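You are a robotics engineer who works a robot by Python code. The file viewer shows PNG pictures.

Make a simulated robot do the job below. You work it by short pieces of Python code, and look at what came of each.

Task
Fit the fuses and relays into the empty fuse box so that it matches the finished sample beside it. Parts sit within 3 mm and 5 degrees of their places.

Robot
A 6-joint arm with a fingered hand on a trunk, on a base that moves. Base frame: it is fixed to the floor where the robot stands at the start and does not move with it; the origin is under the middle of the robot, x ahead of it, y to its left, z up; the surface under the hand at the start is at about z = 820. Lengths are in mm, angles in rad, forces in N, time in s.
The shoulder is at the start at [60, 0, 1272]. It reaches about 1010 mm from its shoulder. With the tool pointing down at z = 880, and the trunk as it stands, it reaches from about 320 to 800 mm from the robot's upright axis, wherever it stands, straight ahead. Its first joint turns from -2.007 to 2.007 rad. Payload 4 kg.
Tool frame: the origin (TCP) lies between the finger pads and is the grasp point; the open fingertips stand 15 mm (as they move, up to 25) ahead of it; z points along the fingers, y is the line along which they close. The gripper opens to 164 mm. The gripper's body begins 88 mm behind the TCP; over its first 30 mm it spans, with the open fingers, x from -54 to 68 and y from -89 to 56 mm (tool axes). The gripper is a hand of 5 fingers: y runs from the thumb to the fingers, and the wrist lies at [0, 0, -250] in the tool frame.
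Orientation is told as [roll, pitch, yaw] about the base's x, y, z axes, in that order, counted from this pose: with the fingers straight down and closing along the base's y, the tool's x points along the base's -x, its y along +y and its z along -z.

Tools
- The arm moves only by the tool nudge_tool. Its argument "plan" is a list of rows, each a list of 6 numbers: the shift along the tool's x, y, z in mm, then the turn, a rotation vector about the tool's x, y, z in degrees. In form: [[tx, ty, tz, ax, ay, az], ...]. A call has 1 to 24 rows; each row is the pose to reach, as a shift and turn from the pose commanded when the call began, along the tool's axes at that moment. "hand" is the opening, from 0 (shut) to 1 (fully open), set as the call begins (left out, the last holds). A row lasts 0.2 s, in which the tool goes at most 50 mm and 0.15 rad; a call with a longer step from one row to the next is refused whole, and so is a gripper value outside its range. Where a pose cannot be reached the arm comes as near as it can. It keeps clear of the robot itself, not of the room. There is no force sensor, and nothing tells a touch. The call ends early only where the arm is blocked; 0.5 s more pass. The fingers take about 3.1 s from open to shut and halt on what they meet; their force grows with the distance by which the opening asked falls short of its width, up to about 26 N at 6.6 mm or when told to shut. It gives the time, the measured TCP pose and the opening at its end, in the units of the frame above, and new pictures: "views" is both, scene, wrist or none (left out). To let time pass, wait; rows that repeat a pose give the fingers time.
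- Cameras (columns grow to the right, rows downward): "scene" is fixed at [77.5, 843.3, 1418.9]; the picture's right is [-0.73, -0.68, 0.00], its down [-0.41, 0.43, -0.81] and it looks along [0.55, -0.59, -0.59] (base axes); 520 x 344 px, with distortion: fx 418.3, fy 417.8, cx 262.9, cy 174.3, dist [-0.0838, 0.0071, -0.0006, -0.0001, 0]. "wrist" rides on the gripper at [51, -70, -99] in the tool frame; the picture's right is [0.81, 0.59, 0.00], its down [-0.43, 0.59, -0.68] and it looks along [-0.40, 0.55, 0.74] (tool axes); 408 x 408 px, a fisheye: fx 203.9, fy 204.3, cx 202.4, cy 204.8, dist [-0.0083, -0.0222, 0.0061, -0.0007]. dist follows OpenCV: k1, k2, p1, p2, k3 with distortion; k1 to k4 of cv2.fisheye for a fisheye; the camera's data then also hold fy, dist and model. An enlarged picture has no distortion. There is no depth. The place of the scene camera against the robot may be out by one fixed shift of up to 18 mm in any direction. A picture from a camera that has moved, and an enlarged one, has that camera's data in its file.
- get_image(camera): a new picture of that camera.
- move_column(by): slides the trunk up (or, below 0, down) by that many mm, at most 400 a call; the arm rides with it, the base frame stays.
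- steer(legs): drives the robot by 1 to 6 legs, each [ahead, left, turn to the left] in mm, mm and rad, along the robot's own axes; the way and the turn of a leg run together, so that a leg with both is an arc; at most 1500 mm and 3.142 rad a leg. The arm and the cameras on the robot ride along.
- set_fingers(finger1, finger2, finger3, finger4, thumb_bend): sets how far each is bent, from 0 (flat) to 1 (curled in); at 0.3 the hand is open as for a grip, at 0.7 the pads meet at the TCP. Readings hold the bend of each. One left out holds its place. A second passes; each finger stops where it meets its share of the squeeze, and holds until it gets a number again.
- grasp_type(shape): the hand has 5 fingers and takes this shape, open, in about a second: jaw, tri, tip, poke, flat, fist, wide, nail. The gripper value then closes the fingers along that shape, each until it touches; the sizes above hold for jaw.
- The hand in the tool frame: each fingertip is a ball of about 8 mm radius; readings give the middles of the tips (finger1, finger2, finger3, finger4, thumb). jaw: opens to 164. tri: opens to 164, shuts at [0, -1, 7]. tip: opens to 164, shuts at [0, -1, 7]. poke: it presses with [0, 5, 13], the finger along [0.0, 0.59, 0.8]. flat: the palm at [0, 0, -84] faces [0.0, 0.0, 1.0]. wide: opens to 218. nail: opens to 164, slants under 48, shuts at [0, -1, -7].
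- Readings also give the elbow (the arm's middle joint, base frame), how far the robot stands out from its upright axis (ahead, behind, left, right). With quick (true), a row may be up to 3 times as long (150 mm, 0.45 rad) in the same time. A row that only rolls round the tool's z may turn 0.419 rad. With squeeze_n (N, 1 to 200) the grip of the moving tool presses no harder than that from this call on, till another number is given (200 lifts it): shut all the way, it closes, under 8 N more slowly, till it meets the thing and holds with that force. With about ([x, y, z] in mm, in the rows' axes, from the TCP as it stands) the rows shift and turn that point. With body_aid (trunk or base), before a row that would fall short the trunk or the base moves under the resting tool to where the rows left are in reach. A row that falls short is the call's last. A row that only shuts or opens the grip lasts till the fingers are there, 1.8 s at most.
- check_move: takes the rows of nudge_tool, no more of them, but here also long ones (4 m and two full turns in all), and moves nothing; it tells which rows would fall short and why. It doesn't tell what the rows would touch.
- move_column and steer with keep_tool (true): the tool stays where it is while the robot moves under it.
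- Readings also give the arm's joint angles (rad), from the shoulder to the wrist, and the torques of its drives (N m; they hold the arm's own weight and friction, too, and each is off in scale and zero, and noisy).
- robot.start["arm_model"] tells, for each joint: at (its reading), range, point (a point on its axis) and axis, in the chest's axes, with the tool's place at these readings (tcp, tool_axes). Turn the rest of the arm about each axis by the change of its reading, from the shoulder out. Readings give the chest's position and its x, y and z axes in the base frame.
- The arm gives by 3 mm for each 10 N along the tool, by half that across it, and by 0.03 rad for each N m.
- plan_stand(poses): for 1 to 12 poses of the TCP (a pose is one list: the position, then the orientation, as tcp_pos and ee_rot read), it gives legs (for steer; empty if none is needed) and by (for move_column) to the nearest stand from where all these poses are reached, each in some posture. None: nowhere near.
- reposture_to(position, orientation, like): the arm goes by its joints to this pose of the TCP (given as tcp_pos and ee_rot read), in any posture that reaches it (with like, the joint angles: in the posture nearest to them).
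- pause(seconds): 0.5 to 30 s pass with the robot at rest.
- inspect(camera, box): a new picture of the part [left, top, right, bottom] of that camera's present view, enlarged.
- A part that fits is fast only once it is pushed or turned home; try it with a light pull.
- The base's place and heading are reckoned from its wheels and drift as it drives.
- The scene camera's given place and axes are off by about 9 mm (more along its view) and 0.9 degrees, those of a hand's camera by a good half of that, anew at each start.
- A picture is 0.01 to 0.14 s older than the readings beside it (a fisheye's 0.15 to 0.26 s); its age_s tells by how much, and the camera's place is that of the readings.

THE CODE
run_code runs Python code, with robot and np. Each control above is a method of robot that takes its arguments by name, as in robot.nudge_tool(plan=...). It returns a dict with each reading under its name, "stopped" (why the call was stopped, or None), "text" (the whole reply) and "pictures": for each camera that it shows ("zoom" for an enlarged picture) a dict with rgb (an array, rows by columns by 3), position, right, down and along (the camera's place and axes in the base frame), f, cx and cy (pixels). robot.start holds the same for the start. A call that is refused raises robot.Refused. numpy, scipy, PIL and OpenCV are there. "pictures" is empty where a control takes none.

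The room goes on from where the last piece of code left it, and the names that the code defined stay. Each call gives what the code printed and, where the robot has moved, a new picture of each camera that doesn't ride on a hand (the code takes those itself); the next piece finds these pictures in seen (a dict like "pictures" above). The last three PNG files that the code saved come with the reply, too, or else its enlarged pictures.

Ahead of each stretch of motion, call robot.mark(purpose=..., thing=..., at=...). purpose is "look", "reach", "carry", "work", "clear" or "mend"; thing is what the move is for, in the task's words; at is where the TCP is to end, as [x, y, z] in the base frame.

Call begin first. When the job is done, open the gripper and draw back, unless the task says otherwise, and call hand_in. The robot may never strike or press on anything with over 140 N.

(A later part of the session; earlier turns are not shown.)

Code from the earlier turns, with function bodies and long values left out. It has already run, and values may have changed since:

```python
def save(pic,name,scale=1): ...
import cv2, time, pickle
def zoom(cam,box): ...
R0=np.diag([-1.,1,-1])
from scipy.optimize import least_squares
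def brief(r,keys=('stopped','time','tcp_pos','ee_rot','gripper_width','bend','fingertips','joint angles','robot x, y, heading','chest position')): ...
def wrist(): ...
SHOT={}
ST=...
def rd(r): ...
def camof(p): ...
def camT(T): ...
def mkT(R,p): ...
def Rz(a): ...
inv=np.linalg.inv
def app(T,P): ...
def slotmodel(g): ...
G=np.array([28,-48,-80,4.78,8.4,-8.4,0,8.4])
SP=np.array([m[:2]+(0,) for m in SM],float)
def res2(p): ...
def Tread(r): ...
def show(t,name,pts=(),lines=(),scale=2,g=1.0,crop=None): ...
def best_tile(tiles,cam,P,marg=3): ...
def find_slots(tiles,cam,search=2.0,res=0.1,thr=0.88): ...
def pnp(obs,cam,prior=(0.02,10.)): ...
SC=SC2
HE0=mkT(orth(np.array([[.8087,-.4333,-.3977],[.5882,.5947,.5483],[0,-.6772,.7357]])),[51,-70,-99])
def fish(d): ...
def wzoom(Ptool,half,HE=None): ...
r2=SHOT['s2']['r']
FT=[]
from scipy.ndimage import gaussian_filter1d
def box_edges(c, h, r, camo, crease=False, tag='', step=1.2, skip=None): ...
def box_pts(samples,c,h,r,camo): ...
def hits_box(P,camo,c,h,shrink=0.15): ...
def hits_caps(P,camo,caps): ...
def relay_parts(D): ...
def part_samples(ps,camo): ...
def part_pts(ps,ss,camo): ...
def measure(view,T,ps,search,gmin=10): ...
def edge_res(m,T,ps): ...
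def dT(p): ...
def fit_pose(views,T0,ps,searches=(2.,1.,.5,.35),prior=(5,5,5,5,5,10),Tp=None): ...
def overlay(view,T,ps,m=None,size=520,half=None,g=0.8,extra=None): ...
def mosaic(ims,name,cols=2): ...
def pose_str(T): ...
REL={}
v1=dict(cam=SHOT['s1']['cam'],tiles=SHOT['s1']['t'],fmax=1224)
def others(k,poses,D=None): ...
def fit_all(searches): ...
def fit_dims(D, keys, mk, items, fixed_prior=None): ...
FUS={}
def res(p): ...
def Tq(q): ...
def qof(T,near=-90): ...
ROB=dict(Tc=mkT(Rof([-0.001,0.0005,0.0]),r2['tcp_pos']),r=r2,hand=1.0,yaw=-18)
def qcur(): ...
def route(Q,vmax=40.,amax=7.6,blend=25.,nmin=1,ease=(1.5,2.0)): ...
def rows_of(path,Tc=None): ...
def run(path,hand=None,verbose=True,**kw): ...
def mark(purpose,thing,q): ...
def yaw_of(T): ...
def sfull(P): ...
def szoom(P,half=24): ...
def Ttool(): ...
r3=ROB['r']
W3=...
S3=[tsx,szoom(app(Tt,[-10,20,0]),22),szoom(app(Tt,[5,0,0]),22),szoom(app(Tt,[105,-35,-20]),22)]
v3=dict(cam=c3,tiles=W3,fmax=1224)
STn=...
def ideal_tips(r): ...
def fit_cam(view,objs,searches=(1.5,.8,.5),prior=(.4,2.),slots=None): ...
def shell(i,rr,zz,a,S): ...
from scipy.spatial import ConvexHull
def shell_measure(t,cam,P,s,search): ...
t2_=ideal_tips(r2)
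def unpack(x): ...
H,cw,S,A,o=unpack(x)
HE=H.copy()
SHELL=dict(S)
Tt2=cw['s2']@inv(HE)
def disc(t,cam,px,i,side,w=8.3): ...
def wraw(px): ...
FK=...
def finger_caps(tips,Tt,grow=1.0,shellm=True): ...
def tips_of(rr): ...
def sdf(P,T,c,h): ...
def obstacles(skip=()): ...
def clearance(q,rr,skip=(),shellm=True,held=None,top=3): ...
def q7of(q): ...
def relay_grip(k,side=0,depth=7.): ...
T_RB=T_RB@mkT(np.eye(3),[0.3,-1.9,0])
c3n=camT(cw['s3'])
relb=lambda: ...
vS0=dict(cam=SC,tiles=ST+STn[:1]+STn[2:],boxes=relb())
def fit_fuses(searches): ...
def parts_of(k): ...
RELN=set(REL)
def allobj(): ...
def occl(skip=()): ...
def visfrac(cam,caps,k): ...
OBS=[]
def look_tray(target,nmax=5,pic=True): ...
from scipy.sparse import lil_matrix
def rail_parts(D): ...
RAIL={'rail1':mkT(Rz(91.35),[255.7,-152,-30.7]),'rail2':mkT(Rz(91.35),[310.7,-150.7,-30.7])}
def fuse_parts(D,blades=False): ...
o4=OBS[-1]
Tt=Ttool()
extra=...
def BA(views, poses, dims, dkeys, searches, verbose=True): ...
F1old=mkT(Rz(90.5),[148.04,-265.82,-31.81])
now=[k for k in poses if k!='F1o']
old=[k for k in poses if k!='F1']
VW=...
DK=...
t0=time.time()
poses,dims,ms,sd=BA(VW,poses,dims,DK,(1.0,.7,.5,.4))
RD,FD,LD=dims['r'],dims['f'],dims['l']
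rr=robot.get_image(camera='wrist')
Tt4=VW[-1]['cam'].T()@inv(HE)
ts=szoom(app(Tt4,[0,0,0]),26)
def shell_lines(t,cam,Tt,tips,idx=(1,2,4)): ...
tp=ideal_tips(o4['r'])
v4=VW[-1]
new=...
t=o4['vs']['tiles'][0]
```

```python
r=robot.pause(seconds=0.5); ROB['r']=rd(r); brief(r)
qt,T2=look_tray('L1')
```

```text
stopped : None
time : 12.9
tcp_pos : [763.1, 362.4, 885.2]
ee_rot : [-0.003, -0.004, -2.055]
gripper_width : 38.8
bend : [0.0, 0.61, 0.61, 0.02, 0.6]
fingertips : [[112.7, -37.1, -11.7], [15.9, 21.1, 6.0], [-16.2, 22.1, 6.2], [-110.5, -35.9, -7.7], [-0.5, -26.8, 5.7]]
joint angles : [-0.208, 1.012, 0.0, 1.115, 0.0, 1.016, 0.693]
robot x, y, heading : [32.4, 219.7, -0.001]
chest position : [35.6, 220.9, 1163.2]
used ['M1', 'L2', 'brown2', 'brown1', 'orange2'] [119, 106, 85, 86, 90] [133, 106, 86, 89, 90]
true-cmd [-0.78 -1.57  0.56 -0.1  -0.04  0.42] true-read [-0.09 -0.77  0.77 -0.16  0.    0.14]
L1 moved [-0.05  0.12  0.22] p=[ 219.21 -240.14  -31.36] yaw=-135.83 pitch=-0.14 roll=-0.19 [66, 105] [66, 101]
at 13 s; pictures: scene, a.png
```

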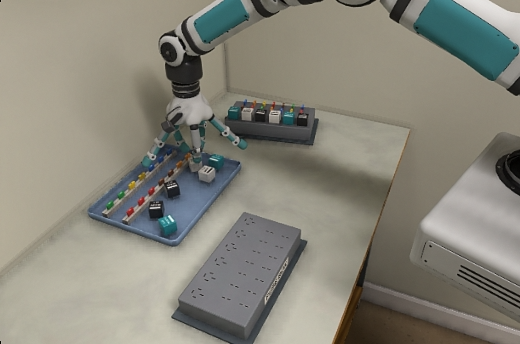

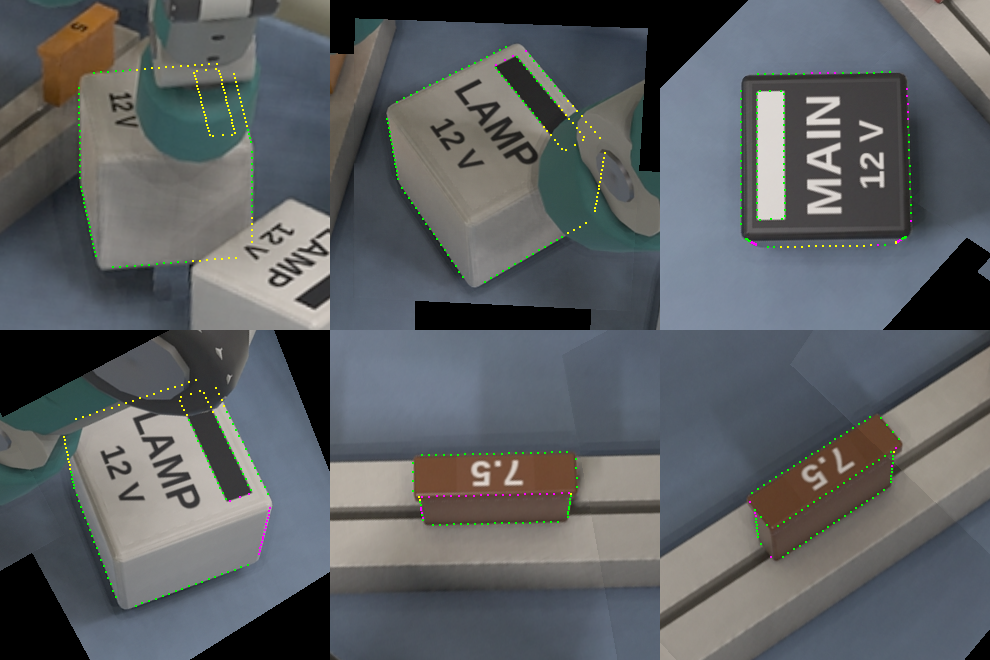

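```python
err=qt-qcur(); qg=relay_grip('L1',90,6.5); qc=qg-err
mark('reach','LAMP relay',qg)
path=route([qcur(),qc],vmax=12,ease=(1,2)); r=run(path)
r=run([qc],hand=0.0); brief(r,('gripper_width','fingertips','bend','joint torques'))
Tt=Ttool(); t=wzoom([0,0,15],45,HE); show(t,'b.png',g=.8); t=szoom(app(Tt,[0,0,10]),24); show(t,'c.png',g=.8)
```

```text
t=14.2 rows=4 cmd [ 2.2165e+02 -2.4034e+02 -6.3400e+00 -1.3578e+02  4.0000e-02 -4.2000e-01] read-cmd [-0.55 -1.    0.62 -0.11  0.03  0.25] w 38.8
t=15.5 rows=1 cmd [ 2.2165e+02 -2.4034e+02 -6.3400e+00 -1.3578e+02  4.0000e-02 -4.2000e-01] read-cmd [-0.99 -1.39  0.32 -0.11 -0.05  0.33] w 30.5
gripper_width : 30.5
fingertips : [[103.9, -34.4, -3.5], [9.8, 16.1, 5.1], [-11.4, 17.0, 5.4], [-99.2, -31.6, 0.9], [0.0, -20.5, 4.7]]
bend : [0.14, 0.65, 0.65, 0.17, 0.62]
joint torques : [1.91, -37.51, -0.57, -11.87, 0.23, 0.16, -0.16]
at 15 s; pictures: scene, b.png, c.png
```

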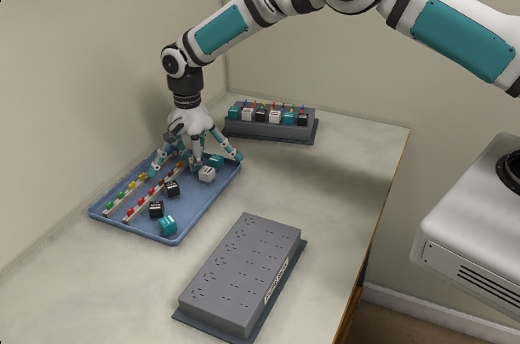

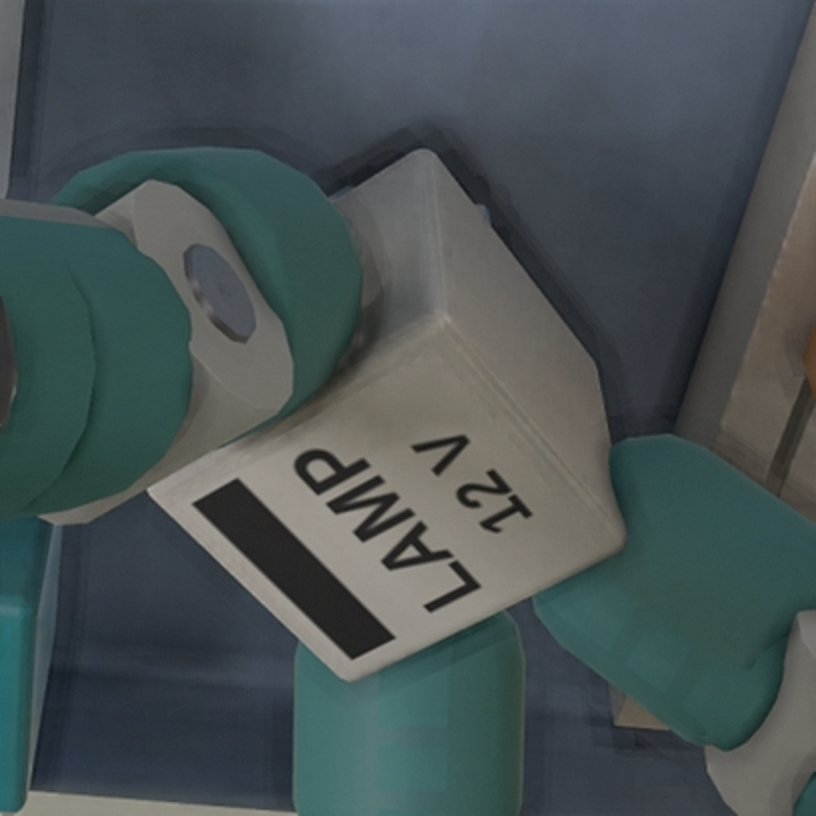

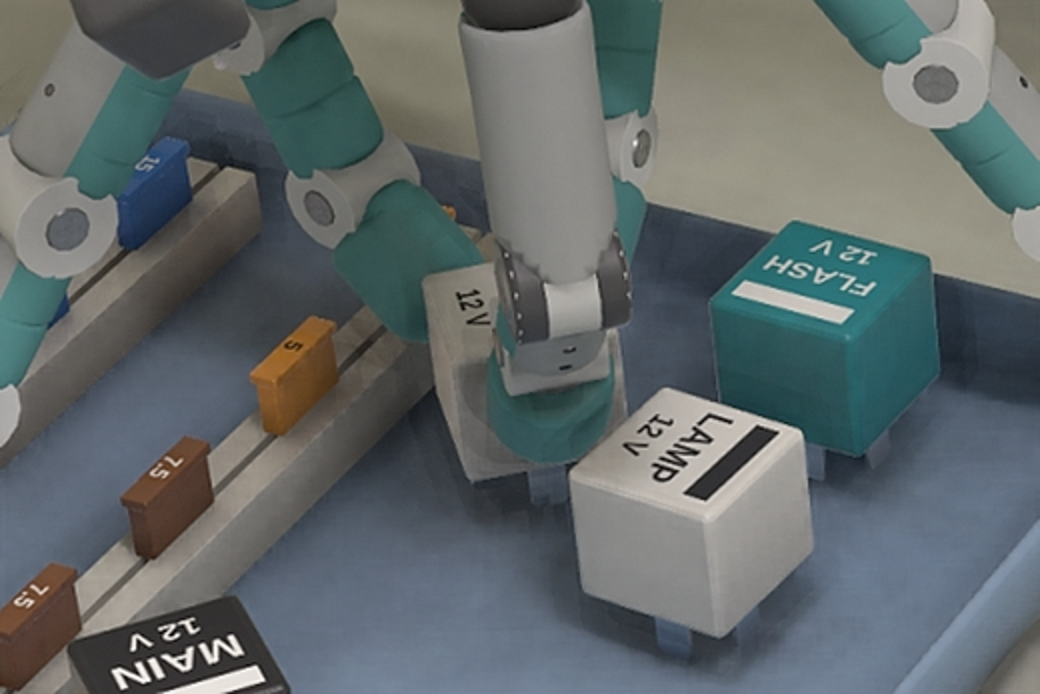

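```python
def relay_parts(D,blades=False):
    ps=[dict(c=(0,0,D['H']/2),h=(D['a'],D['a'],D['H']/2),r=D['r'],tag='body',solid=True),
        dict(c=((D['b0']+D['b1'])/2,0,D['H']),h=((D['b1']-D['b0'])/2,D['bw'],0.),r=0.,tag='bar',flat=True,w=1.5)]
    if blades:
        L=D['bl']
        for c,h in (((8.4,0),(.4,3.15)),((-8.4,0),(3.15,.4)),((0,8.4),(3.15,.4)),((0,-8.4),(3.15,.4))):
            thin=int(np.argmin(h)); ps.append(dict(c=c+(-L/2,),h=h+(L/2,),r=0.,tag='blade',solid=True,step=.8,w=.7,skip=lambda ax,a,sa,b,sb,thin=thin: ax==thin or (ax!=2 and sb>0)))
    return ps
def held_tips(rr,r=None):
    t=tips_of(rr); t[[1,2,4],2]=6
    if r is not None: t[[0,3]]=ideal_tips(r)[[0,3]]
    return t
tw_=wzoom([0,0,15],45,HE)
Ttp=inv(Tq(qg))@REL['L1']
vw=dict(cam=camT(HE),tiles=[tw_],fmax=1224,caps=finger_caps(held_tips(23.5,ROB['r']),np.eye(4),0.7))
Ttp2,inf=fit_pose([vw],Ttp,relay_parts(RD),searches=(2.5,1.5,.8,.5)); print(pose_str(R0T:=mkT(R0,[0,0,0])@Ttp),'|',pose_str(mkT(R0,[0,0,0])@Ttp2),inf['n'],inf['inl'],inf['sd'])
mosaic([overlay(vw,Ttp2,relay_parts(RD),inf['ms'][0],size=520),overlay(vS0,REL['M1'],relay_parts(RD,True),size=520,half=28)],'a.png')
```

```text
p=[ -0.   -2.3 -25.8] yaw=-0.00 pitch=-0.03 roll=-0.04 | p=[ -0.18  -2.84 -24.24] yaw=0.08 pitch=-0.27 roll=-0.16 [122] [113] [0.03 0.08 0.07 0.12 0.09 0.09]
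at 15 s; pictures: a.png
```

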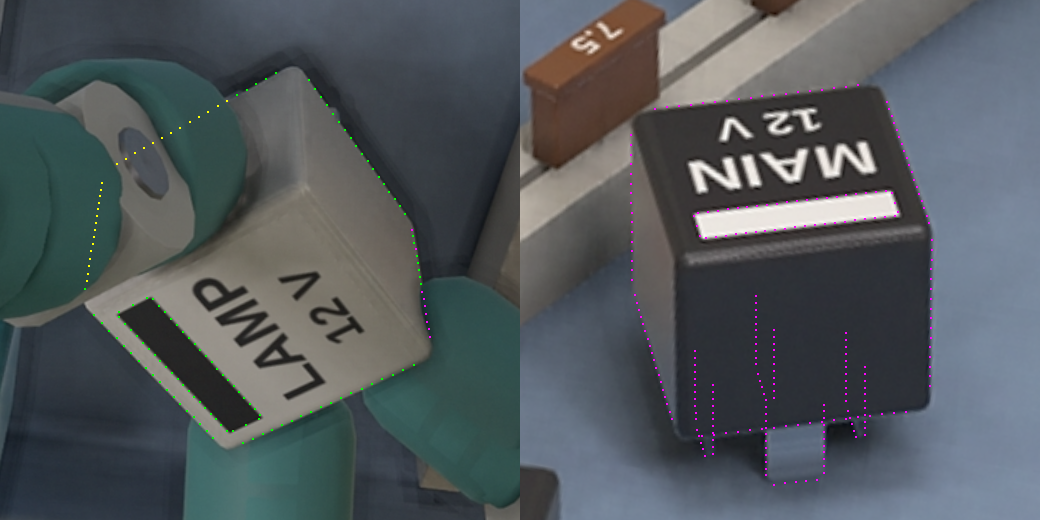

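```python
def sock(i): return mkT(np.eye(3),[0,(2.5-i)*38,0])
def up(T,dz): return mkT(np.eye(3),[0,0,dz])@T
def held_pts(Ttp,kind):
    if kind=='r': P=[(a*14,b*14,z) for a in(-1,0,1) for b in(-1,0,1) for z in(0,25)]+[(11.5,0,-11),(-11.5,0,-11),(0,9,-11),(0,-9,-11)]
    else: P=[(a*9.5,b*2.6,z) for a in(-1,0,1) for b in(-1,1) for z in(0,12.3)]+[(7.4,0,-6.5),(-7.4,0,-6.5)]
    return app(Ttp,np.array(P,float))
def settle(path,n=2): return np.vstack([path]+[path[-1:]]*n)
def runlong(path,**kw):
    path=np.array(path)
    if len(path)<=24: return run(path,**kw)
    raise ValueError(len(path))
HELD=dict(k='L1',Ttp=Ttp2,kind='r'); del REL['L1']
q0=qcur(); qh=qof(up(sock(4),15)@inv(Ttp2),0)-np.array([-.5,-.8,.4,0,0,.15]); print(qh)
a=q0+[0,0,52,8,0,0]; b=np.r_[qh[:2],qh[2]+14,qh[3:]]-[0,0,0,3,0,0]
path=route([q0,a,b,qh],vmax=30,amax=8.2,blend=[14,10],ease=(1.5,1.5)); print(len(path)); print(np.round(path,1))
print([clearance(q,23.5,held=held_pts(Ttp2,'r'),top=1)[0] for q in path])
```

```text
[  0.79636226 -53.42590816  38.8426917   -0.07618108   0.16406663
   0.11590268]
19
[[ 2.216e+02 -2.403e+02  3.500e+00 -1.343e+02  0.000e+00 -4.000e-01]
 [ 2.216e+02 -2.403e+02  3.050e+01 -1.301e+02  0.000e+00 -4.000e-01]
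 [ 2.124e+02 -2.325e+02  4.590e+01 -1.226e+02  0.000e+00 -4.000e-01]
 [ 1.981e+02 -2.204e+02  4.640e+01 -1.145e+02  1.000e-01 -4.000e-01]
 [ 1.838e+02 -2.084e+02  4.690e+01 -1.064e+02  1.000e-01 -3.000e-01]
 [ 1.696e+02 -1.963e+02  4.740e+01 -9.840e+01  1.000e-01 -3.000e-01]
 [ 1.553e+02 -1.842e+02  4.780e+01 -9.030e+01  1.000e-01 -3.000e-01]
 [ 1.410e+02 -1.721e+02  4.830e+01 -8.230e+01  1.000e-01 -2.000e-01]
 [ 1.267e+02 -1.600e+02  4.870e+01 -7.420e+01  1.000e-01 -2.000e-01]
 [ 1.125e+02 -1.479e+02  4.920e+01 -6.610e+01  1.000e-01 -2.000e-01]
 [ 9.820e+01 -1.359e+02  4.970e+01 -5.810e+01  1.000e-01 -1.000e-01]
 [ 8.390e+01 -1.238e+02  5.010e+01 -5.000e+01  1.000e-01 -1.000e-01]
 [ 6.960e+01 -1.117e+02  5.060e+01 -4.190e+01  1.000e-01 -1.000e-01]
 [ 5.540e+01 -9.960e+01  5.110e+01 -3.390e+01  1.000e-01 -0.000e+00]
 [ 4.110e+01 -8.750e+01  5.150e+01 -2.580e+01  1.000e-01  0.000e+00]
 [ 2.680e+01 -7.540e+01  5.200e+01 -1.780e+01  1.000e-01  1.000e-01]
 [ 1.250e+01 -6.340e+01  5.250e+01 -9.700e+00  2.000e-01  1.000e-01]
 [ 1.100e+00 -5.370e+01  4.840e+01 -2.300e+00  2.000e-01  1.000e-01]
 [ 8.000e-01 -5.340e+01  3.880e+01 -1.000e-01  2.000e-01  1.000e-01]]
[(6.3, 'L2'), (21.0, 'L2'), (23.9, 'L2'), (17.8, 'L2'), (18.2, 'L2'), (18.7, 'L2'), (21.4, 'L2'), (33.2, 'L2'), (42.5, 'rimA'), (43.0, 'rimA'), (46.5, 'rimA'), (47.9, 'box'), (36.9, 'box'), (27.2, 'box'), (17.8, 'box'), (16.7, 'box'), (17.2, 'box'), (13.1, 'box'), (3.6, 'box')]
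at 15 s; pictures: none, as the robot has not moved
```

```python
def wtile_at(Tt,P,halfmm,minhalf=30):
    cam=camT(Tt@HE); d=(np.array(P,float)-cam.o)@cam.R; D=np.linalg.norm(d)
    if np.degrees(np.arccos(d[2]/D))>58: return None
    return wzoom(app(inv(Tt),P),max(minhalf,204*halfmm/D),HE)
def slot_vis(cam,caps,boxes):
    ok=np.ones(len(SP),bool)
    for off in ([4,0,0],[-4,0,0],[0,2,0],[0,-2,0]):
        P=SP+off; ok&=~hits_caps(P,cam.o,caps)
        for Tb,c,h in boxes: ok&=~hits_box(app(inv(Tb),P),app(inv(Tb),cam.o),c,h,-0.3)
    return ok
def box_of(T,kind): return (T,(0,0,12.5),(14,14,12.8)) if kind=='r' else (T,(0,0,6.1),(9.5,2.6,6.2))
def look_box(rr,held=True,pic=True,ntile=5,searches=(1.5,.8,.5,.35),Tguess=None,prior=(1,1,1,1.5,1.5,1.5),verbose=True,blades=True):
    r=ROB['r']; Tt=Tq(qcur()+ROB.get('err',0)) if Tguess is None else Tguess; cam=camT(Tt@HE); kind=HELD['kind']; tips=held_tips(rr,r); caps=finger_caps(tips,Tt,.7)
    Tp=Tt@HELD['Ttp']; boxes=occl()+[box_of(Tp,kind)]
    d=(SP-cam.o)@cam.R; ang=np.degrees(np.arccos(d[:,2]/np.linalg.norm(d,axis=1))); vis=slot_vis(cam,caps,boxes)&(ang<48)&(d[:,1]/d[:,2]<.6)
    cpart=app(Tp,[0,0,8 if kind=='r' else 4]); tiles=[wtile_at(Tt,cpart,30 if kind=='r' else 17,32)]
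    def covered(): return np.array([best_tile(tiles,cam,SP[k]+np.array([[6,4,0],[-6,-4,0],[6,-4,0],[-6,4,0]])) is not None for k in range(len(SP))])
    fp=fish(d)
    for _ in range(ntile):
        rem=np.where(vis&~covered())[0]
        if len(rem)==0: break
        best=None
        for k in rem:
            nb=rem[np.abs(fp[rem]-fp[k]).max(1)<38]; c=(fp[nb].min(0)+fp[nb].max(0))/2; inside=(np.abs(fp[rem]-c).max(1)<31).sum()
            sc=inside/np.linalg.norm(d[k])
            if best is None or sc>best[0]: best=(sc,c)
        c=best[1]; tiles.append(zoom('wrist',[c[0]-42,c[1]-42,c[0]+42,c[1]+42]))
    c2=cam
    for s in(3,.8):
        ob=[o for o in find_slots(tiles,c2,search=s) if vis[o[0]] or o[2]>.95]
        if len(ob)<3: print('few slots',len(ob)); break
        c2,e,cv_=pnp(ob,c2 if s<1 else cam,prior=(.005,2.))
    Tn=c2.T()@inv(HE); caps=finger_caps(tips,Tn,.7); Tp=Tn@HELD['Ttp']
    st_=[szoom(cpart,24)]
    obs_=find_slots(st_,SC,search=.8); sh=np.mean([SC.n(SP[o[0]])-o[1] for o in obs_],0) if len(obs_)>2 else np.zeros(2)
    SCl=SC.moved(np.r_[-sh[1],sh[0],0,0,0,0])
    vw=dict(cam=c2,tiles=tiles,fmax=1224,caps=caps,boxes=occl(),zmin=0.15); vs=dict(cam=SCl,tiles=st_,caps=caps+cam_caps(Tn),boxes=occl(),zmin=0.15)
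    ps=relay_parts(RD,blades) if kind=='r' else fuse_parts(FD,blades)
    T2,inf=fit_pose([vs,vw],Tp,ps,searches=searches,prior=prior)
    q=qof(Tn,ROB['yaw']); ROB['err']=q-qcur()
    if verbose:
        print('slots',len(ob),'rms',round(e,2),'scene slots',len(obs_),np.round(sh*750,2),'| true-cmd',np.round(q-qcur(),2),'true-read',np.round(q-qof(Ttool(),ROB['yaw']),2))
        print('part',pose_str(T2),inf['n'],inf['inl'],inf['sd']); print('in hand',pose_str(mkT(R0,[0,0,0])@inv(Tn)@T2))
    OBS.append(dict(kind='box',cam=c2,r=r,Tc=ROB['Tc'].copy(),vw=vw,vs=vs,ob=ob,T=T2,inf=inf,k=HELD['k']))
    if pic:
        hf=30 if kind=='r' else 17
        mosaic([overlay(vs,T2,ps,inf['ms'][0],size=560,half=hf),overlay(vw,T2,ps,inf['ms'][1],size=560,half=hf)],'a.png')
    return q,T2
def cam_caps(Tt): return [(app(Tt,[50,-79,-103]),app(Tt,[58,-90,-117]),22.),(app(Tt,[0,0,-95]),app(Tt,[0,0,-130]),55.)]
path=settle(route([q0,a,b,qh],vmax=30,amax=8.2,blend=[14,10],ease=(1.5,2.5)),1)
mark('carry','LAMP relay',qh-[0,0,15,0,0,0])
r=run(path); brief(r,('gripper_width','fingertips','bend','joint torques'))
ROB['err']=qof(Ttool(),ROB['yaw'])-qcur()
qt,Tp=look_box(23.5)
```

```text
t=20.1 rows=21 cmd [  0.8  -53.43  38.84  -0.08   0.16   0.12] read-cmd [-2.28  0.02  0.59 -0.02 -0.06  0.28] w 30.4
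gripper_width : 30.4
fingertips : [[89.7, -28.4, 4.3], [11.5, 14.9, 4.6], [-10.9, 16.5, 5.0], [-89.3, -29.2, 5.0], [-0.3, -22.1, 5.9]]
bend : [0.27, 0.65, 0.65, 0.27, 0.62]
joint torques : [1.59, -24.05, -0.73, -9.91, 0.18, 0.1, -0.1]
slots 22 rms 0.7 scene slots 7 [-0.02 -0.02] | true-cmd [-1.11 -0.62  2.03 -0.03 -0.12  0.43] true-read [ 1.17 -0.63  1.43 -0.01 -0.06  0.15]
part p=[ -0.84 -56.98  16.3 ] yaw=0.28 pitch=0.66 roll=1.23 [62, 126] [30, 110] [0.02 0.05 0.03 0.1  0.05 0.07]
in hand p=[ -0.28  -2.96 -24.57] yaw=0.39 pitch=0.11 roll=1.18
at 20 s; pictures: scene, a.png
```

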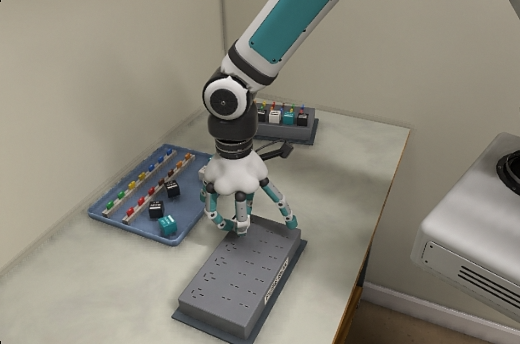

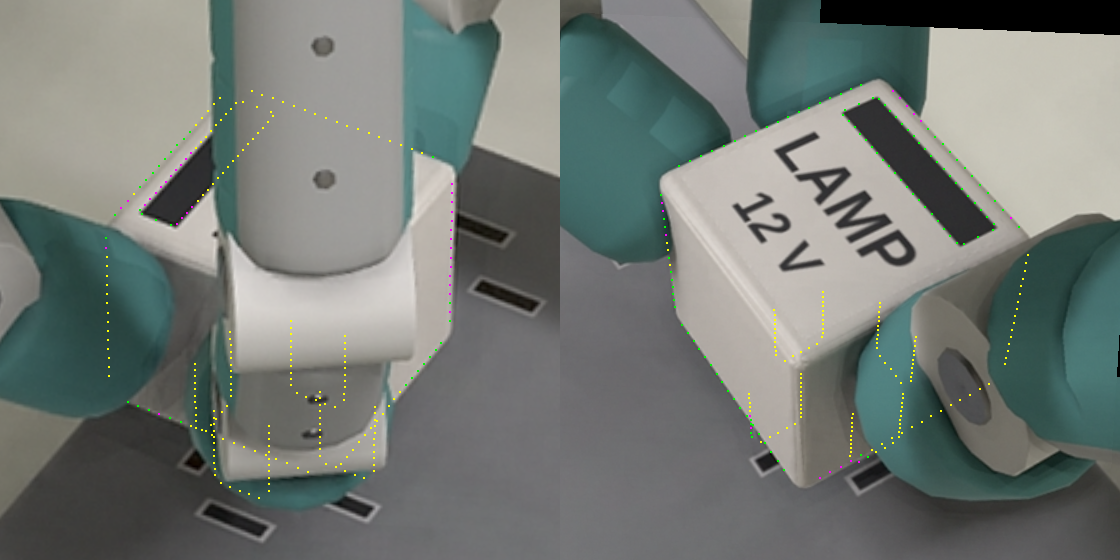

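```python
import inspect as _ins
GAM=[0.8]
def measure(view,T,ps,search,gmin=8):
    cam=view['cam']; camo=app(inv(T),cam.o); ss=part_samples(ps,camo); P,t,W,I=part_pts(ps,ss,camo)
    ok=np.ones(len(P),bool)
    for i,p in enumerate(ps):
        if p.get('solid'): ok&=~(hits_box(P,camo,p['c'],p['h'],0.02+p['r']*.35)&(I!=i))
    Pw=app(T,P); tw=t@T[:3,:3].T
    if view.get('caps'): ok&=~hits_caps(Pw,cam.o,view['caps'])
    for Tb,c,h in view.get('boxes',()): ok&=~hits_box(app(inv(Tb),Pw),app(inv(Tb),cam.o),c,h,-0.3)
    if view.get('zmin') is not None: ok&=Pw[:,2]>view['zmin']
    n0=cam.n(Pw); tn=cam.n(Pw+0.1*tw)-n0; fs=np.linalg.norm(tn,axis=1); tn/=fs[:,None]; nn=np.c_[-tn[:,1],tn[:,0]]
    dist=(Pw-cam.o)@cam.R[:,2]; meas=np.full(len(P),np.nan); gs=np.zeros(len(P)); mm=np.ones(len(P)); pol=np.zeros(len(P))
    ok&=(fs*dist/0.1>0.3)&(dist>5)
    for j in np.where(ok)[0]:
        tl=best_tile(view['tiles'],cam,Pw[j],marg=8)
        if tl is None: continue
        mmpp=dist[j]/tl['f']; mm[j]=dist[j]/min(tl['f'],view.get('fmax',2510))
        K=int(np.ceil(search/mmpp/0.5))+8; s=np.arange(-K,K+1)*0.5; kt=max(1,int(0.45/mmpp)); a=np.arange(-kt,kt+1)
        c=n0[j]*tl['f']+[tl['cx'],tl['cy']]; xy=(c+s[:,None,None]*nn[j]+a[None,:,None]*tn[j]).astype(np.float32)
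        if tl.get('gk')!=GAM[0]: tl['f32']=(130*(tl['rgb']/130.)**GAM[0]/GAM[0]).astype(np.float32); tl['gk']=GAM[0]
        pr=cv2.remap(tl['f32'],xy[...,0],xy[...,1],cv2.INTER_CUBIC,borderMode=cv2.BORDER_REPLICATE).mean(1)
        sig=max(1.8,1.8*mm[j]/mmpp); gv=gaussian_filter1d(pr,sig,axis=0,order=1)
        g=np.linalg.norm(gv,axis=1)*sig*2.5
        pk=[i for i in range(7,len(g)-7) if g[i]>=g[i-1] and g[i]>g[i+1] and g[i]>gmin]
        if not pk: continue
        i=max(pk,key=lambda i:g[i]**0.7*np.exp(-0.5*(s[i]*mmpp/(0.7*search))**2))
        di=.5*(g[i-1]-g[i+1])/(g[i-1]-2*g[i]+g[i+1]); meas[j]=(s[i]+di*.5)/tl['f']; gs[j]=g[i]; pol[j]=gv[i].sum()/np.linalg.norm(gv[i])/1.732
    ok&=np.isfinite(meas)
    return dict(ss=ss,ok=ok,nm=n0+nn*meas[:,None],nn=nn,dist=dist,sg=np.hypot(0.04,0.25*mm)*np.sqrt(1+(15/np.maximum(gs,1))**2)/W,cam=cam,I=I,pol=pol,mm=mm,gs=gs)
o5=OBS[-1]; o4b=OBS[-2]
for g_ in (0.8,1.0,1.5,2.2):
    GAM[0]=g_; out=[]
    for nm,v,T in (('M1 w',o4b['vw'],o4b['poses']['M1']),('L2 w',o4b['vw'],o4b['poses']['L2']),('L1 w',o5['vw'],o5['T']),('M1 s',vS0,REL['M1']),('L2 s',vS0,REL['L2']),('F2 s',vS0,REL['F2'])):
        ps=relay_parts(RD); m=measure(dict(v,boxes=[]),T,ps,.5); sel=(m['I']==1)[m['ok']]; e=(edge_res(m,T,ps)*m['sg'][m['ok']])[sel]; pol=np.sign(m['pol'][m['ok']][sel])
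        A=np.c_[m['nn'][m['ok']][sel],pol]; out.append('%s %.3f'%(nm,np.linalg.lstsq(A,e,rcond=None)[0][2]))
    print(g_,out)
```

```text
0.8 ['M1 w 0.005', 'L2 w 0.013', 'L1 w 0.011', 'M1 s 0.011', 'L2 s 0.003', 'F2 s 0.013']
1.0 ['M1 w -0.004', 'L2 w 0.001', 'L1 w 0.001', 'M1 s 0.003', 'L2 s -0.004', 'F2 s 0.005']
1.5 ['M1 w -0.027', 'L2 w -0.026', 'L1 w -0.022', 'M1 s -0.016', 'L2 s -0.020', 'F2 s -0.011']
2.2 ['M1 w -0.054', 'L2 w -0.054', 'L1 w -0.048', 'M1 s -0.037', 'L2 s -0.039', 'F2 s -0.026']
at 20 s; pictures: none, as the robot has not moved
```

```python
GAM[0]=1.0
RD['bz']=0.05
def relay_parts(D,blades=False):
    ps=[dict(c=(0,0,D['H']/2),h=(D['a'],D['a'],D['H']/2),r=D['r'],tag='body',solid=True),
        dict(c=((D['b0']+D['b1'])/2,0,D['H']+D['bz']),h=((D['b1']-D['b0'])/2,D['bw'],0.),r=0.,tag='bar',flat=True,w=1.5)]
    if blades:
        L=D['bl']
        for c,h in (((8.4,0),(.4,3.15)),((-8.4,0),(3.15,.4)),((0,8.4),(3.15,.4)),((0,-8.4),(3.15,.4))):
            thin=int(np.argmin(h)); ps.append(dict(c=c+(-L/2,),h=h+(L/2,),r=0.,tag='blade',solid=True,step=.8,w=.7,skip=lambda ax,a,sa,b,sb,thin=thin: ax==thin or (ax!=2 and sb>0)))
    return ps
PR=o4b['poses']
def bx(k): return [box_of(T,'r' if j in RELN else 'f') for j,T in PR.items() if j!=k]
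sets={k:[dict(v,boxes=bx(k)) for v in ((dict(cam=SC,tiles=ST if k!='F1' else o4b['vs']['tiles']),)+tuple(VW[4:5])+(o4b['vw'],VW[5]))] for k in ('L1','L2','M1','M2','F2','F1')}
PP={k:PR[k] for k in sets}
for it in range(3):
    items=[(PP[k],[m for m in [measure(v,PP[k],relay_parts(RD),.45) for v in sets[k]] if m['ok'].sum()>10],(1,1,1,.02,.02,2)) for k in sets]
    RD,Ts=fit_dims(RD,['a','H','r','b0','b1','bw','bz'],relay_parts,items); PP=dict(zip(sets,Ts))
for k in PP: print(k,pose_str(PP[k]))
for nm,vs in (('both',[o5['vs'],o5['vw']]),('wrist',[o5['vw']])):
    T,inf=fit_pose(vs,o5['T'],relay_parts(RD,True),searches=(.8,.5,.35),prior=(1,1,1,1.5,1.5,1.5)); print(nm,pose_str(T),inf['n'],inf['inl'],inf['sd'])
m=measure(o5['vs'],T,relay_parts(RD),.6); e=edge_res(m,T,relay_parts(RD))*m['sg'][m['ok']]; print(np.linalg.lstsq(m['nn'][m['ok']],e,rcond=None)[0],np.round(e,2))
m=measure(o5['vw'],T,relay_parts(RD),.6); e=edge_res(m,T,relay_parts(RD))*m['sg'][m['ok']]; print(np.round(e,2))
t=o5['vw']['tiles'][0]; show(t,'b.png'); save(wrist(),'c.png',2)
```

```text
{'a': (np.float64(14.001), np.float64(0.01)), 'H': (np.float64(24.946), np.float64(0.03)), 'r': (np.float64(1.646), np.float64(0.04)), 'b0': (np.float64(6.689), np.float64(0.01)), 'b1': (np.float64(11.204), np.float64(0.01)), 'bw': (np.float64(10.683), np.float64(0.01)), 'bz': (np.float64(0.234), np.float64(0.02))}
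{'a': (np.float64(13.995), np.float64(0.01)), 'H': (np.float64(24.9), np.float64(0.03)), 'r': (np.float64(1.585), np.float64(0.04)), 'b0': (np.float64(6.689), np.float64(0.01)), 'b1': (np.float64(11.204), np.float64(0.01)), 'bw': (np.float64(10.687), np.float64(0.01)), 'bz': (np.float64(0.262), np.float64(0.02))}
{'a': (np.float64(13.994), np.float64(0.01)), 'H': (np.float64(24.89), np.float64(0.03)), 'r': (np.float64(1.573), np.float64(0.04)), 'b0': (np.float64(6.688), np.float64(0.01)), 'b1': (np.float64(11.203), np.float64(0.01)), 'bw': (np.float64(10.687), np.float64(0.01)), 'bz': (np.float64(0.269), np.float64(0.02))}
L1 p=[ 219.25 -240.26  -31.37] yaw=-135.92 pitch=-0.06 roll=-0.14
L2 p=[ 172.49 -216.8   -31.42] yaw=177.08 pitch=-0.13 roll=0.02
M1 p=[ 214.48 -135.96  -31.5 ] yaw=142.11 pitch=0.05 roll=0.06
M2 p=[202.79 -63.67 -31.53] yaw=120.17 pitch=0.00 roll=-0.00
F2 p=[153.62 -34.94 -31.44] yaw=-119.88 pitch=0.05 roll=-0.01
F1 p=[ 178.12 -269.11  -31.41] yaw=89.59 pitch=0.03 roll=-0.02
both p=[ -0.81 -57.11  16.57] yaw=0.18 pitch=0.46 roll=1.07 [61, 132] [39, 117] [0.02 0.04 0.04 0.09 0.06 0.06]
wrist p=[ -0.87 -57.39  16.9 ] yaw=0.13 pitch=0.16 roll=1.03 [132] [123] [0.03 0.08 0.08 0.1  0.08 0.08]
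[ 0.11726471 -0.41887477] [ 0.54  0.55  0.68 -0.07  0.03  0.69  0.64  0.15  0.15  0.16  0.16  0.16
  0.16  0.15  0.17 -0.03 -0.04 -0.02 -0.03 -0.02 -0.03 -0.02 -0.01 -0.04
  0.7   0.63  0.67 -0.08  0.2   0.19  0.19  0.18  0.16  0.16  0.18  0.2
  0.2   0.18  0.15  0.15  0.14  0.18  0.18  0.23 -0.41 -0.06 -0.4   0.57
  0.55  0.58  0.14  0.15  0.14  0.15  0.18  0.17  0.17  0.17  0.17  0.17
  0.17  0.17  0.18  0.17  0.17]
[-0.04 -0.05 -0.04 -0.05 -0.11 -0.16  0.    0.01  0.04  0.05  0.06  0.06
  0.04  0.02  0.03  0.04  0.02  0.02  0.03  0.01  0.01 -0.01 -0.01 -0.02
 -0.05 -0.01 -0.02  0.   -0.01 -0.01 -0.03 -0.01 -0.01 -0.01 -0.01 -0.01
 -0.01 -0.01 -0.01 -0.01 -0.01 -0.02 -0.01 -0.01 -0.05 -0.05 -0.05 -0.05
 -0.05 -0.05 -0.04 -0.04 -0.04 -0.04 -0.04 -0.03 -0.03 -0.05 -0.04 -0.07
 -0.07 -0.06 -0.05  0.03  0.02  0.02  0.02  0.03  0.07 -0.15 -0.09 -0.77
 -0.71 -0.71 -0.64 -0.51 -0.35 -0.2   0.01  0.01 -0.   -0.06 -0.08 -0.09
 -0.01 -0.   -0.01 -0.   -0.   -0.01 -0.   -0.   -0.01 -0.   -0.01 -0.01
 -0.01 -0.   -0.   -0.01 -0.01 -0.01 -0.    0.01  0.01  0.03  0.02  0.03
  0.03  0.03  0.03  0.03  0.03  0.03  0.03  0.03  0.03  0.03  0.03  0.03
  0.03  0.03  0.03  0.05]
at 20 s; pictures: b.png, c.png
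```

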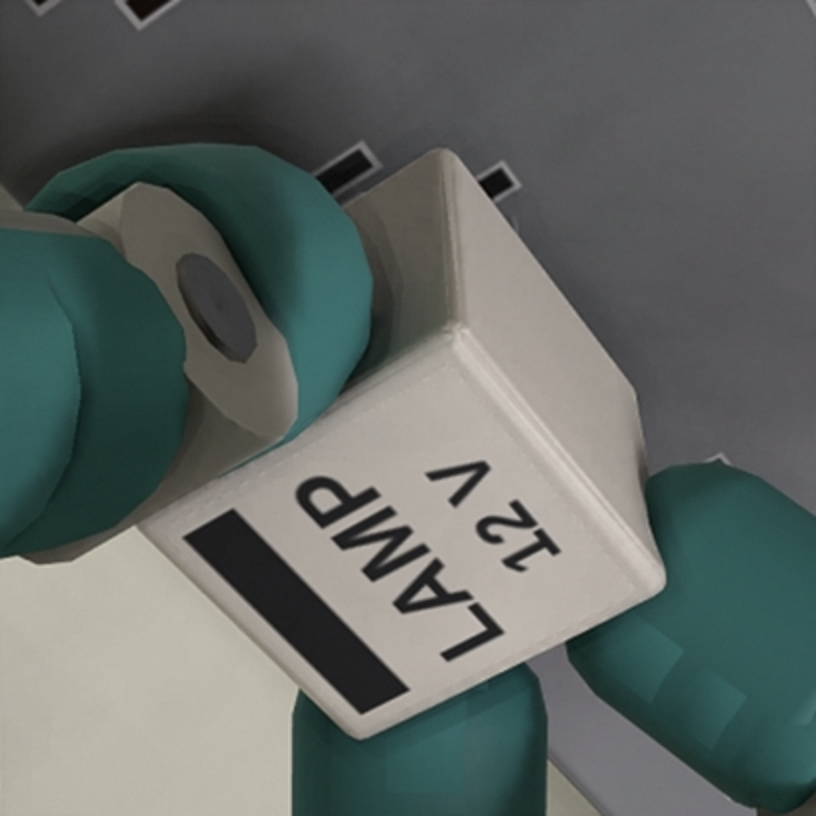

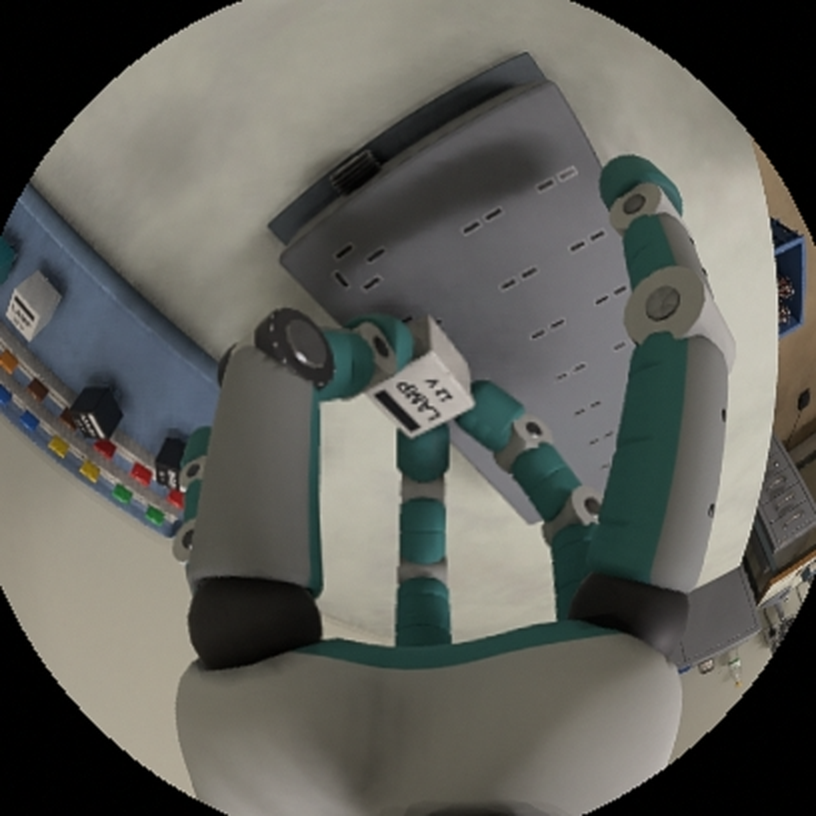

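```python
for k in REL: REL[k]=PP[k]
def corrected(Tpart,Ttarget): return qof(Ttarget@inv(Tpart)@Tq(qcur()),ROB['yaw'])
Tp=T.copy(); Tp[2,3]-=0.4; HELD['Ttp']=inv(Tq(qt))@T
q1=corrected(Tp,up(sock(4),12.3)); q0=qcur()
r=run(settle([q0+(q1-q0)*.6,q1],2))
qt,Tp=look_box(23.5)
o=OBS[-1]; T,inf=fit_pose([o['vw']],o['T'],relay_parts(RD,True),searches=(.5,.35),prior=(1,1,1,1.5,1.5,1.5)); print('wrist only',pose_str(T),inf['n'],inf['inl'])
```

```text
t=21.1 rows=4 cmd [ 1.620e+00 -5.264e+01  3.458e+01 -2.100e-01 -8.600e-01 -4.000e-02] read-cmd [-1.06  0.35  0.66  0.    0.11  0.27] w 30.0
slots 18 rms 0.64 scene slots 7 [-0.01 -0.03] | true-cmd [-1.56 -1.06  0.86  0.02 -0.06  0.23] true-read [-0.5  -1.41  0.2   0.02 -0.17 -0.03]
part p=[ -0.28 -57.28  11.34] yaw=0.22 pitch=-0.18 roll=0.33 [60, 130] [24, 121] [0.02 0.04 0.03 0.12 0.06 0.08]
in hand p=[ -0.24  -3.2  -24.14] yaw=0.40 pitch=-0.38 roll=1.25
wrist only p=[ -0.32 -57.41  11.42] yaw=0.08 pitch=-0.19 roll=0.10 [132] [120]
at 21 s; pictures: scene, a.png
```

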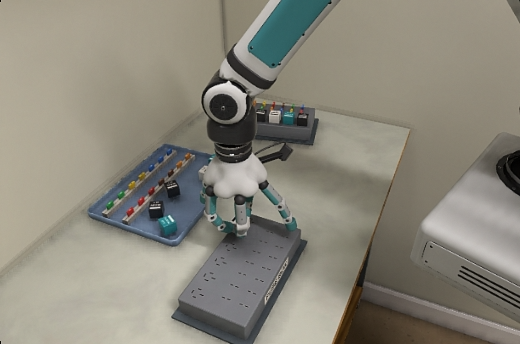

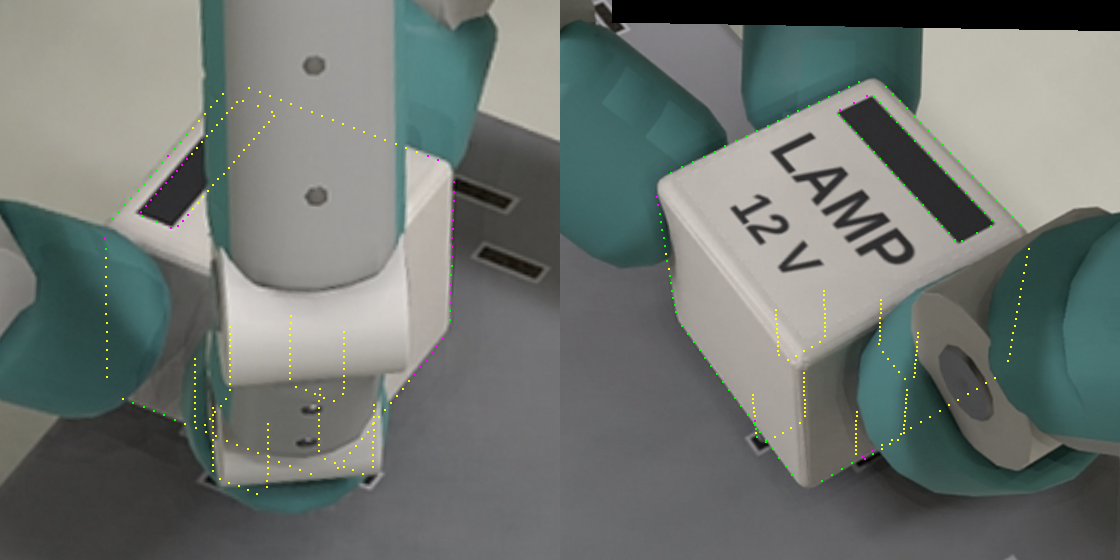

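```python
m=measure(o['vs'],T,relay_parts(RD),.7); e=edge_res(m,T,relay_parts(RD))*m['sg'][m['ok']]; print(np.linalg.lstsq(m['nn'][m['ok']],e,rcond=None)[0]); print(np.c_[np.round(e,2),np.round(m['nn'][m['ok']],2),m['I'][m['ok']]][::3])
ob=o['ob']; c=o['cam']; k=[x[0] for x in ob]
print(np.c_[SP[k][:,:2],np.round(np.array([c.onz(x[1],0) for x in ob])[:,:2]-SP[k][:,:2],2),[round(x[3],2) for x in ob]])
print(np.round(np.sqrt(np.diag(pnp(ob,c,prior=(.005,2.))[2])),4))
```

```text
[ 0.24006896 -0.02000058]
[[-0.11  0.3  -0.95  0.  ]
 [ 0.1   0.32 -0.95  0.  ]
 [ 0.12  0.32 -0.95  0.  ]
 [-0.36 -0.81 -0.58  0.  ]
 [-0.34 -0.81 -0.58  0.  ]
 [ 0.12 -0.79 -0.61  0.  ]
 [ 0.18 -0.79 -0.61  0.  ]
 [ 0.13 -0.79 -0.61  0.  ]
 [ 0.09 -0.79 -0.61  0.  ]
 [ 0.24  1.   -0.03  0.  ]
 [ 0.3   1.   -0.03  0.  ]
 [ 0.27  1.   -0.03  0.  ]
 [ 0.34  1.   -0.03  0.  ]
 [ 0.3   1.   -0.03  0.  ]
 [ 0.31  1.   -0.03  0.  ]
 [ 0.3   1.   -0.07  0.  ]
 [-0.02  0.31 -0.95  1.  ]
 [-0.42 -0.79 -0.61  1.  ]
 [-0.39 -0.79 -0.61  1.  ]
 [-0.39 -0.79 -0.61  1.  ]
 [-0.39 -0.79 -0.61  1.  ]]
[[ 8.400e+00 -9.500e+01 -1.000e-02 -3.000e-02  1.800e-01]
 [-8.400e+00 -9.500e+01 -4.000e-02 -1.000e-02  1.700e-01]
 [ 0.000e+00 -8.660e+01  3.000e-02 -5.000e-02  1.800e-01]
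 [ 0.000e+00 -1.034e+02  2.000e-02  3.000e-02  1.700e-01]
 [-4.322e+01  5.600e+01 -2.000e-02 -3.000e-02  2.700e-01]
 [-4.322e+01  2.800e+01 -2.000e-02 -0.000e+00  2.500e-01]
 [-5.278e+01  2.800e+01  3.000e-02 -0.000e+00  2.500e-01]
 [-4.322e+01  0.000e+00 -2.000e-02  2.000e-02  2.300e-01]
 [-5.278e+01  0.000e+00  3.000e-02  2.000e-02  2.300e-01]
 [-4.322e+01 -2.800e+01 -2.000e-02  3.000e-02  2.100e-01]
 [-5.278e+01 -2.800e+01  3.000e-02  3.000e-02  2.100e-01]
 [-4.322e+01 -5.600e+01 -2.000e-02  3.000e-02  1.900e-01]
 [-5.278e+01 -5.600e+01  3.000e-02  3.000e-02  1.900e-01]
 [-4.322e+01 -8.400e+01 -2.000e-02  2.000e-02  2.000e-01]
 [-5.278e+01 -8.400e+01  3.000e-02  2.000e-02  1.900e-01]
 [-7.522e+01 -2.800e+01 -2.000e-02 -4.000e-02  1.900e-01]
 [-7.522e+01 -5.600e+01 -3.000e-02 -3.000e-02  2.000e-01]
 [-8.478e+01 -5.600e+01  3.000e-02 -3.000e-02  2.000e-01]]
[0.0009 0.0009 0.0005 0.1571 0.1206 0.0829]
at 21 s; pictures: none, as the robot has not moved
```

```python
G[3]=4.75; SM=slotmodel(G); SP=np.array([m[:2]+(0,) for m in SM],float)
HELD['Ttp']=inv(Tq(qt))@T
q0=qcur(); q1=q0+[0.2,0.3,0,-0.1,-0.15,0.15]
mark('carry','LAMP relay',q1-[0,0,11.4,0,0,0])
r=run(settle([q1,q1-[0,0,2,0,0,0],q1-[0,0,4,0,0,0]],3)); print(r['joint torques'])
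qt,Tp=look_box(23.5,prior=(1,1,3,1.5,1.5,1.5),searches=(2.5,1.5,.8,.5,.35))
def split():
    o=OBS[-1]; ps=relay_parts(RD,True) if HELD['kind']=='r' else fuse_parts(FD,True)
    T,inf=fit_pose([o['vw']],o['T'],ps,searches=(.5,.35),prior=(1,1,1,1.5,1.5,1.5)); m=measure(o['vs'],T,ps,.6); e=edge_res(m,T,ps)*m['sg'][m['ok']]
    sh=least_squares(lambda p:e-m['nn'][m['ok']]@p,[0,0],loss='cauchy',f_scale=.08).x if m['ok'].sum()>4 else None
    print('wrist only',pose_str(T),inf['n'],inf['inl'],'scene resid',None if sh is None else np.round(sh,2)); return T
T=split()
```

```text
t=22.4 rows=6 cmd [  1.82 -52.34  30.58  -0.31  -1.01   0.11] read-cmd [-1.26  0.05  2.56  0.1   0.15  0.12] w 30.0
[1.6, -23.75, -0.4, -9.42, 0.24, -0.09, -0.15]
slots 19 rms 0.78 scene slots 8 [0.01 0.05] | true-cmd [-1.12 -0.66  2.15  0.1   0.02  0.05] true-read [ 0.13 -0.71 -0.41  0.   -0.12 -0.06]
part p=[  0.17 -56.96   8.52] yaw=0.09 pitch=0.51 roll=-0.31 [61, 127] [50, 124] [0.02 0.03 0.02 0.08 0.05 0.06]
in hand p=[ -0.44  -3.54 -24.27] yaw=0.30 pitch=0.35 roll=0.68
wrist only p=[  0.15 -57.07   8.65] yaw=0.06 pitch=0.37 roll=-0.34 [127] [121] scene resid [ 0.09 -0.14]
at 22 s; pictures: scene, a.png
```

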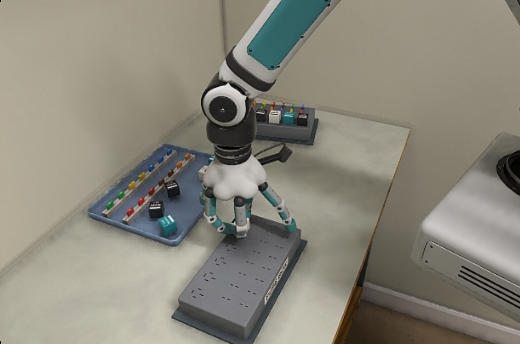

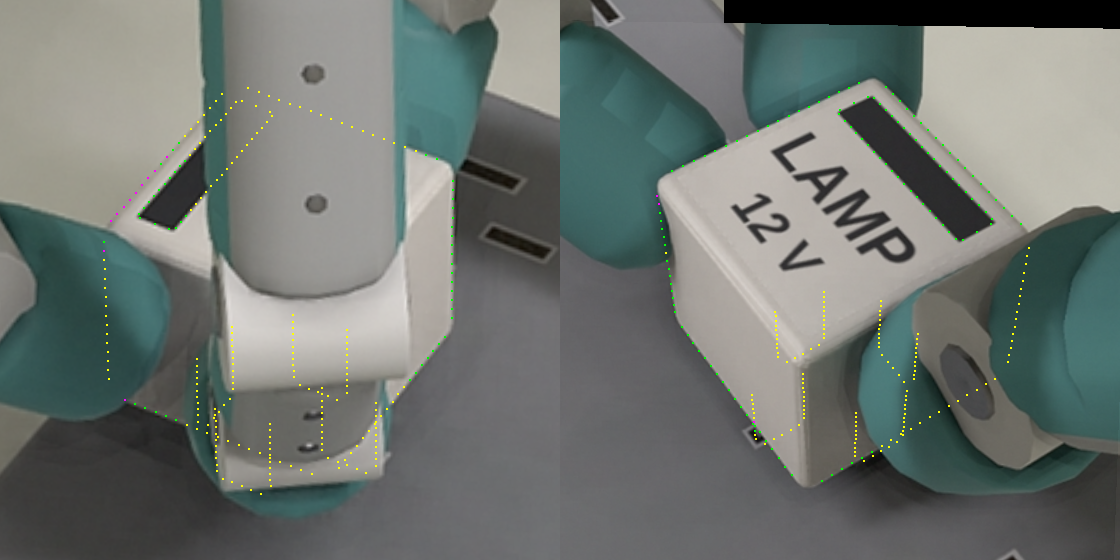

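```python
q0=qcur(); mark('work','LAMP relay',q0-[0,0,7,0,0,0])
r=run(settle([q0-[0,0,d,0,0,0] for d in (3,6.5,9.5,12)],3)); print(r['joint torques'],r['fingertips'])
ROB['err'][2]=qof(Ttool(),ROB['yaw'])[2]-qcur()[2]
qt,Tp=look_box(23.5,prior=(1,1,3,1.5,1.5,1.5),searches=(2.5,1.5,.8,.5,.35)); T=split()
```

```text
t=24.0 rows=7 cmd [  1.82 -52.34  18.58  -0.31  -1.01   0.11] read-cmd [-0.9  -0.8   5.76  0.04  0.26 -0.11] w 30.9
[1.99, -17.7, -0.61, -5.84, 0.25, -0.26, -0.21] [[89.7, -28.4, 4.3], [10.6, 15.4, 4.9], [-11.6, 15.3, 5.2], [-89.3, -29.2, 5.0], [-0.3, -22.1, 5.9]]
slots 18 rms 0.57 scene slots 8 [-0.    0.07] | true-cmd [-0.93 -0.46  5.79  0.09 -0.01 -0.08] true-read [-0.03  0.34  0.03  0.05 -0.27  0.03]
part p=[  0.19 -57.     0.86] yaw=0.13 pitch=1.05 roll=-0.26 [58, 123] [45, 120] [0.02 0.03 0.02 0.08 0.05 0.06]
in hand p=[ -0.67  -3.78 -23.57] yaw=0.37 pitch=1.02 roll=0.76
wrist only p=[  0.18 -57.03   0.93] yaw=0.12 pitch=0.97 roll=-0.22 [123] [118] scene resid [ 0.02 -0.11]
at 24 s; pictures: scene, a.png
```

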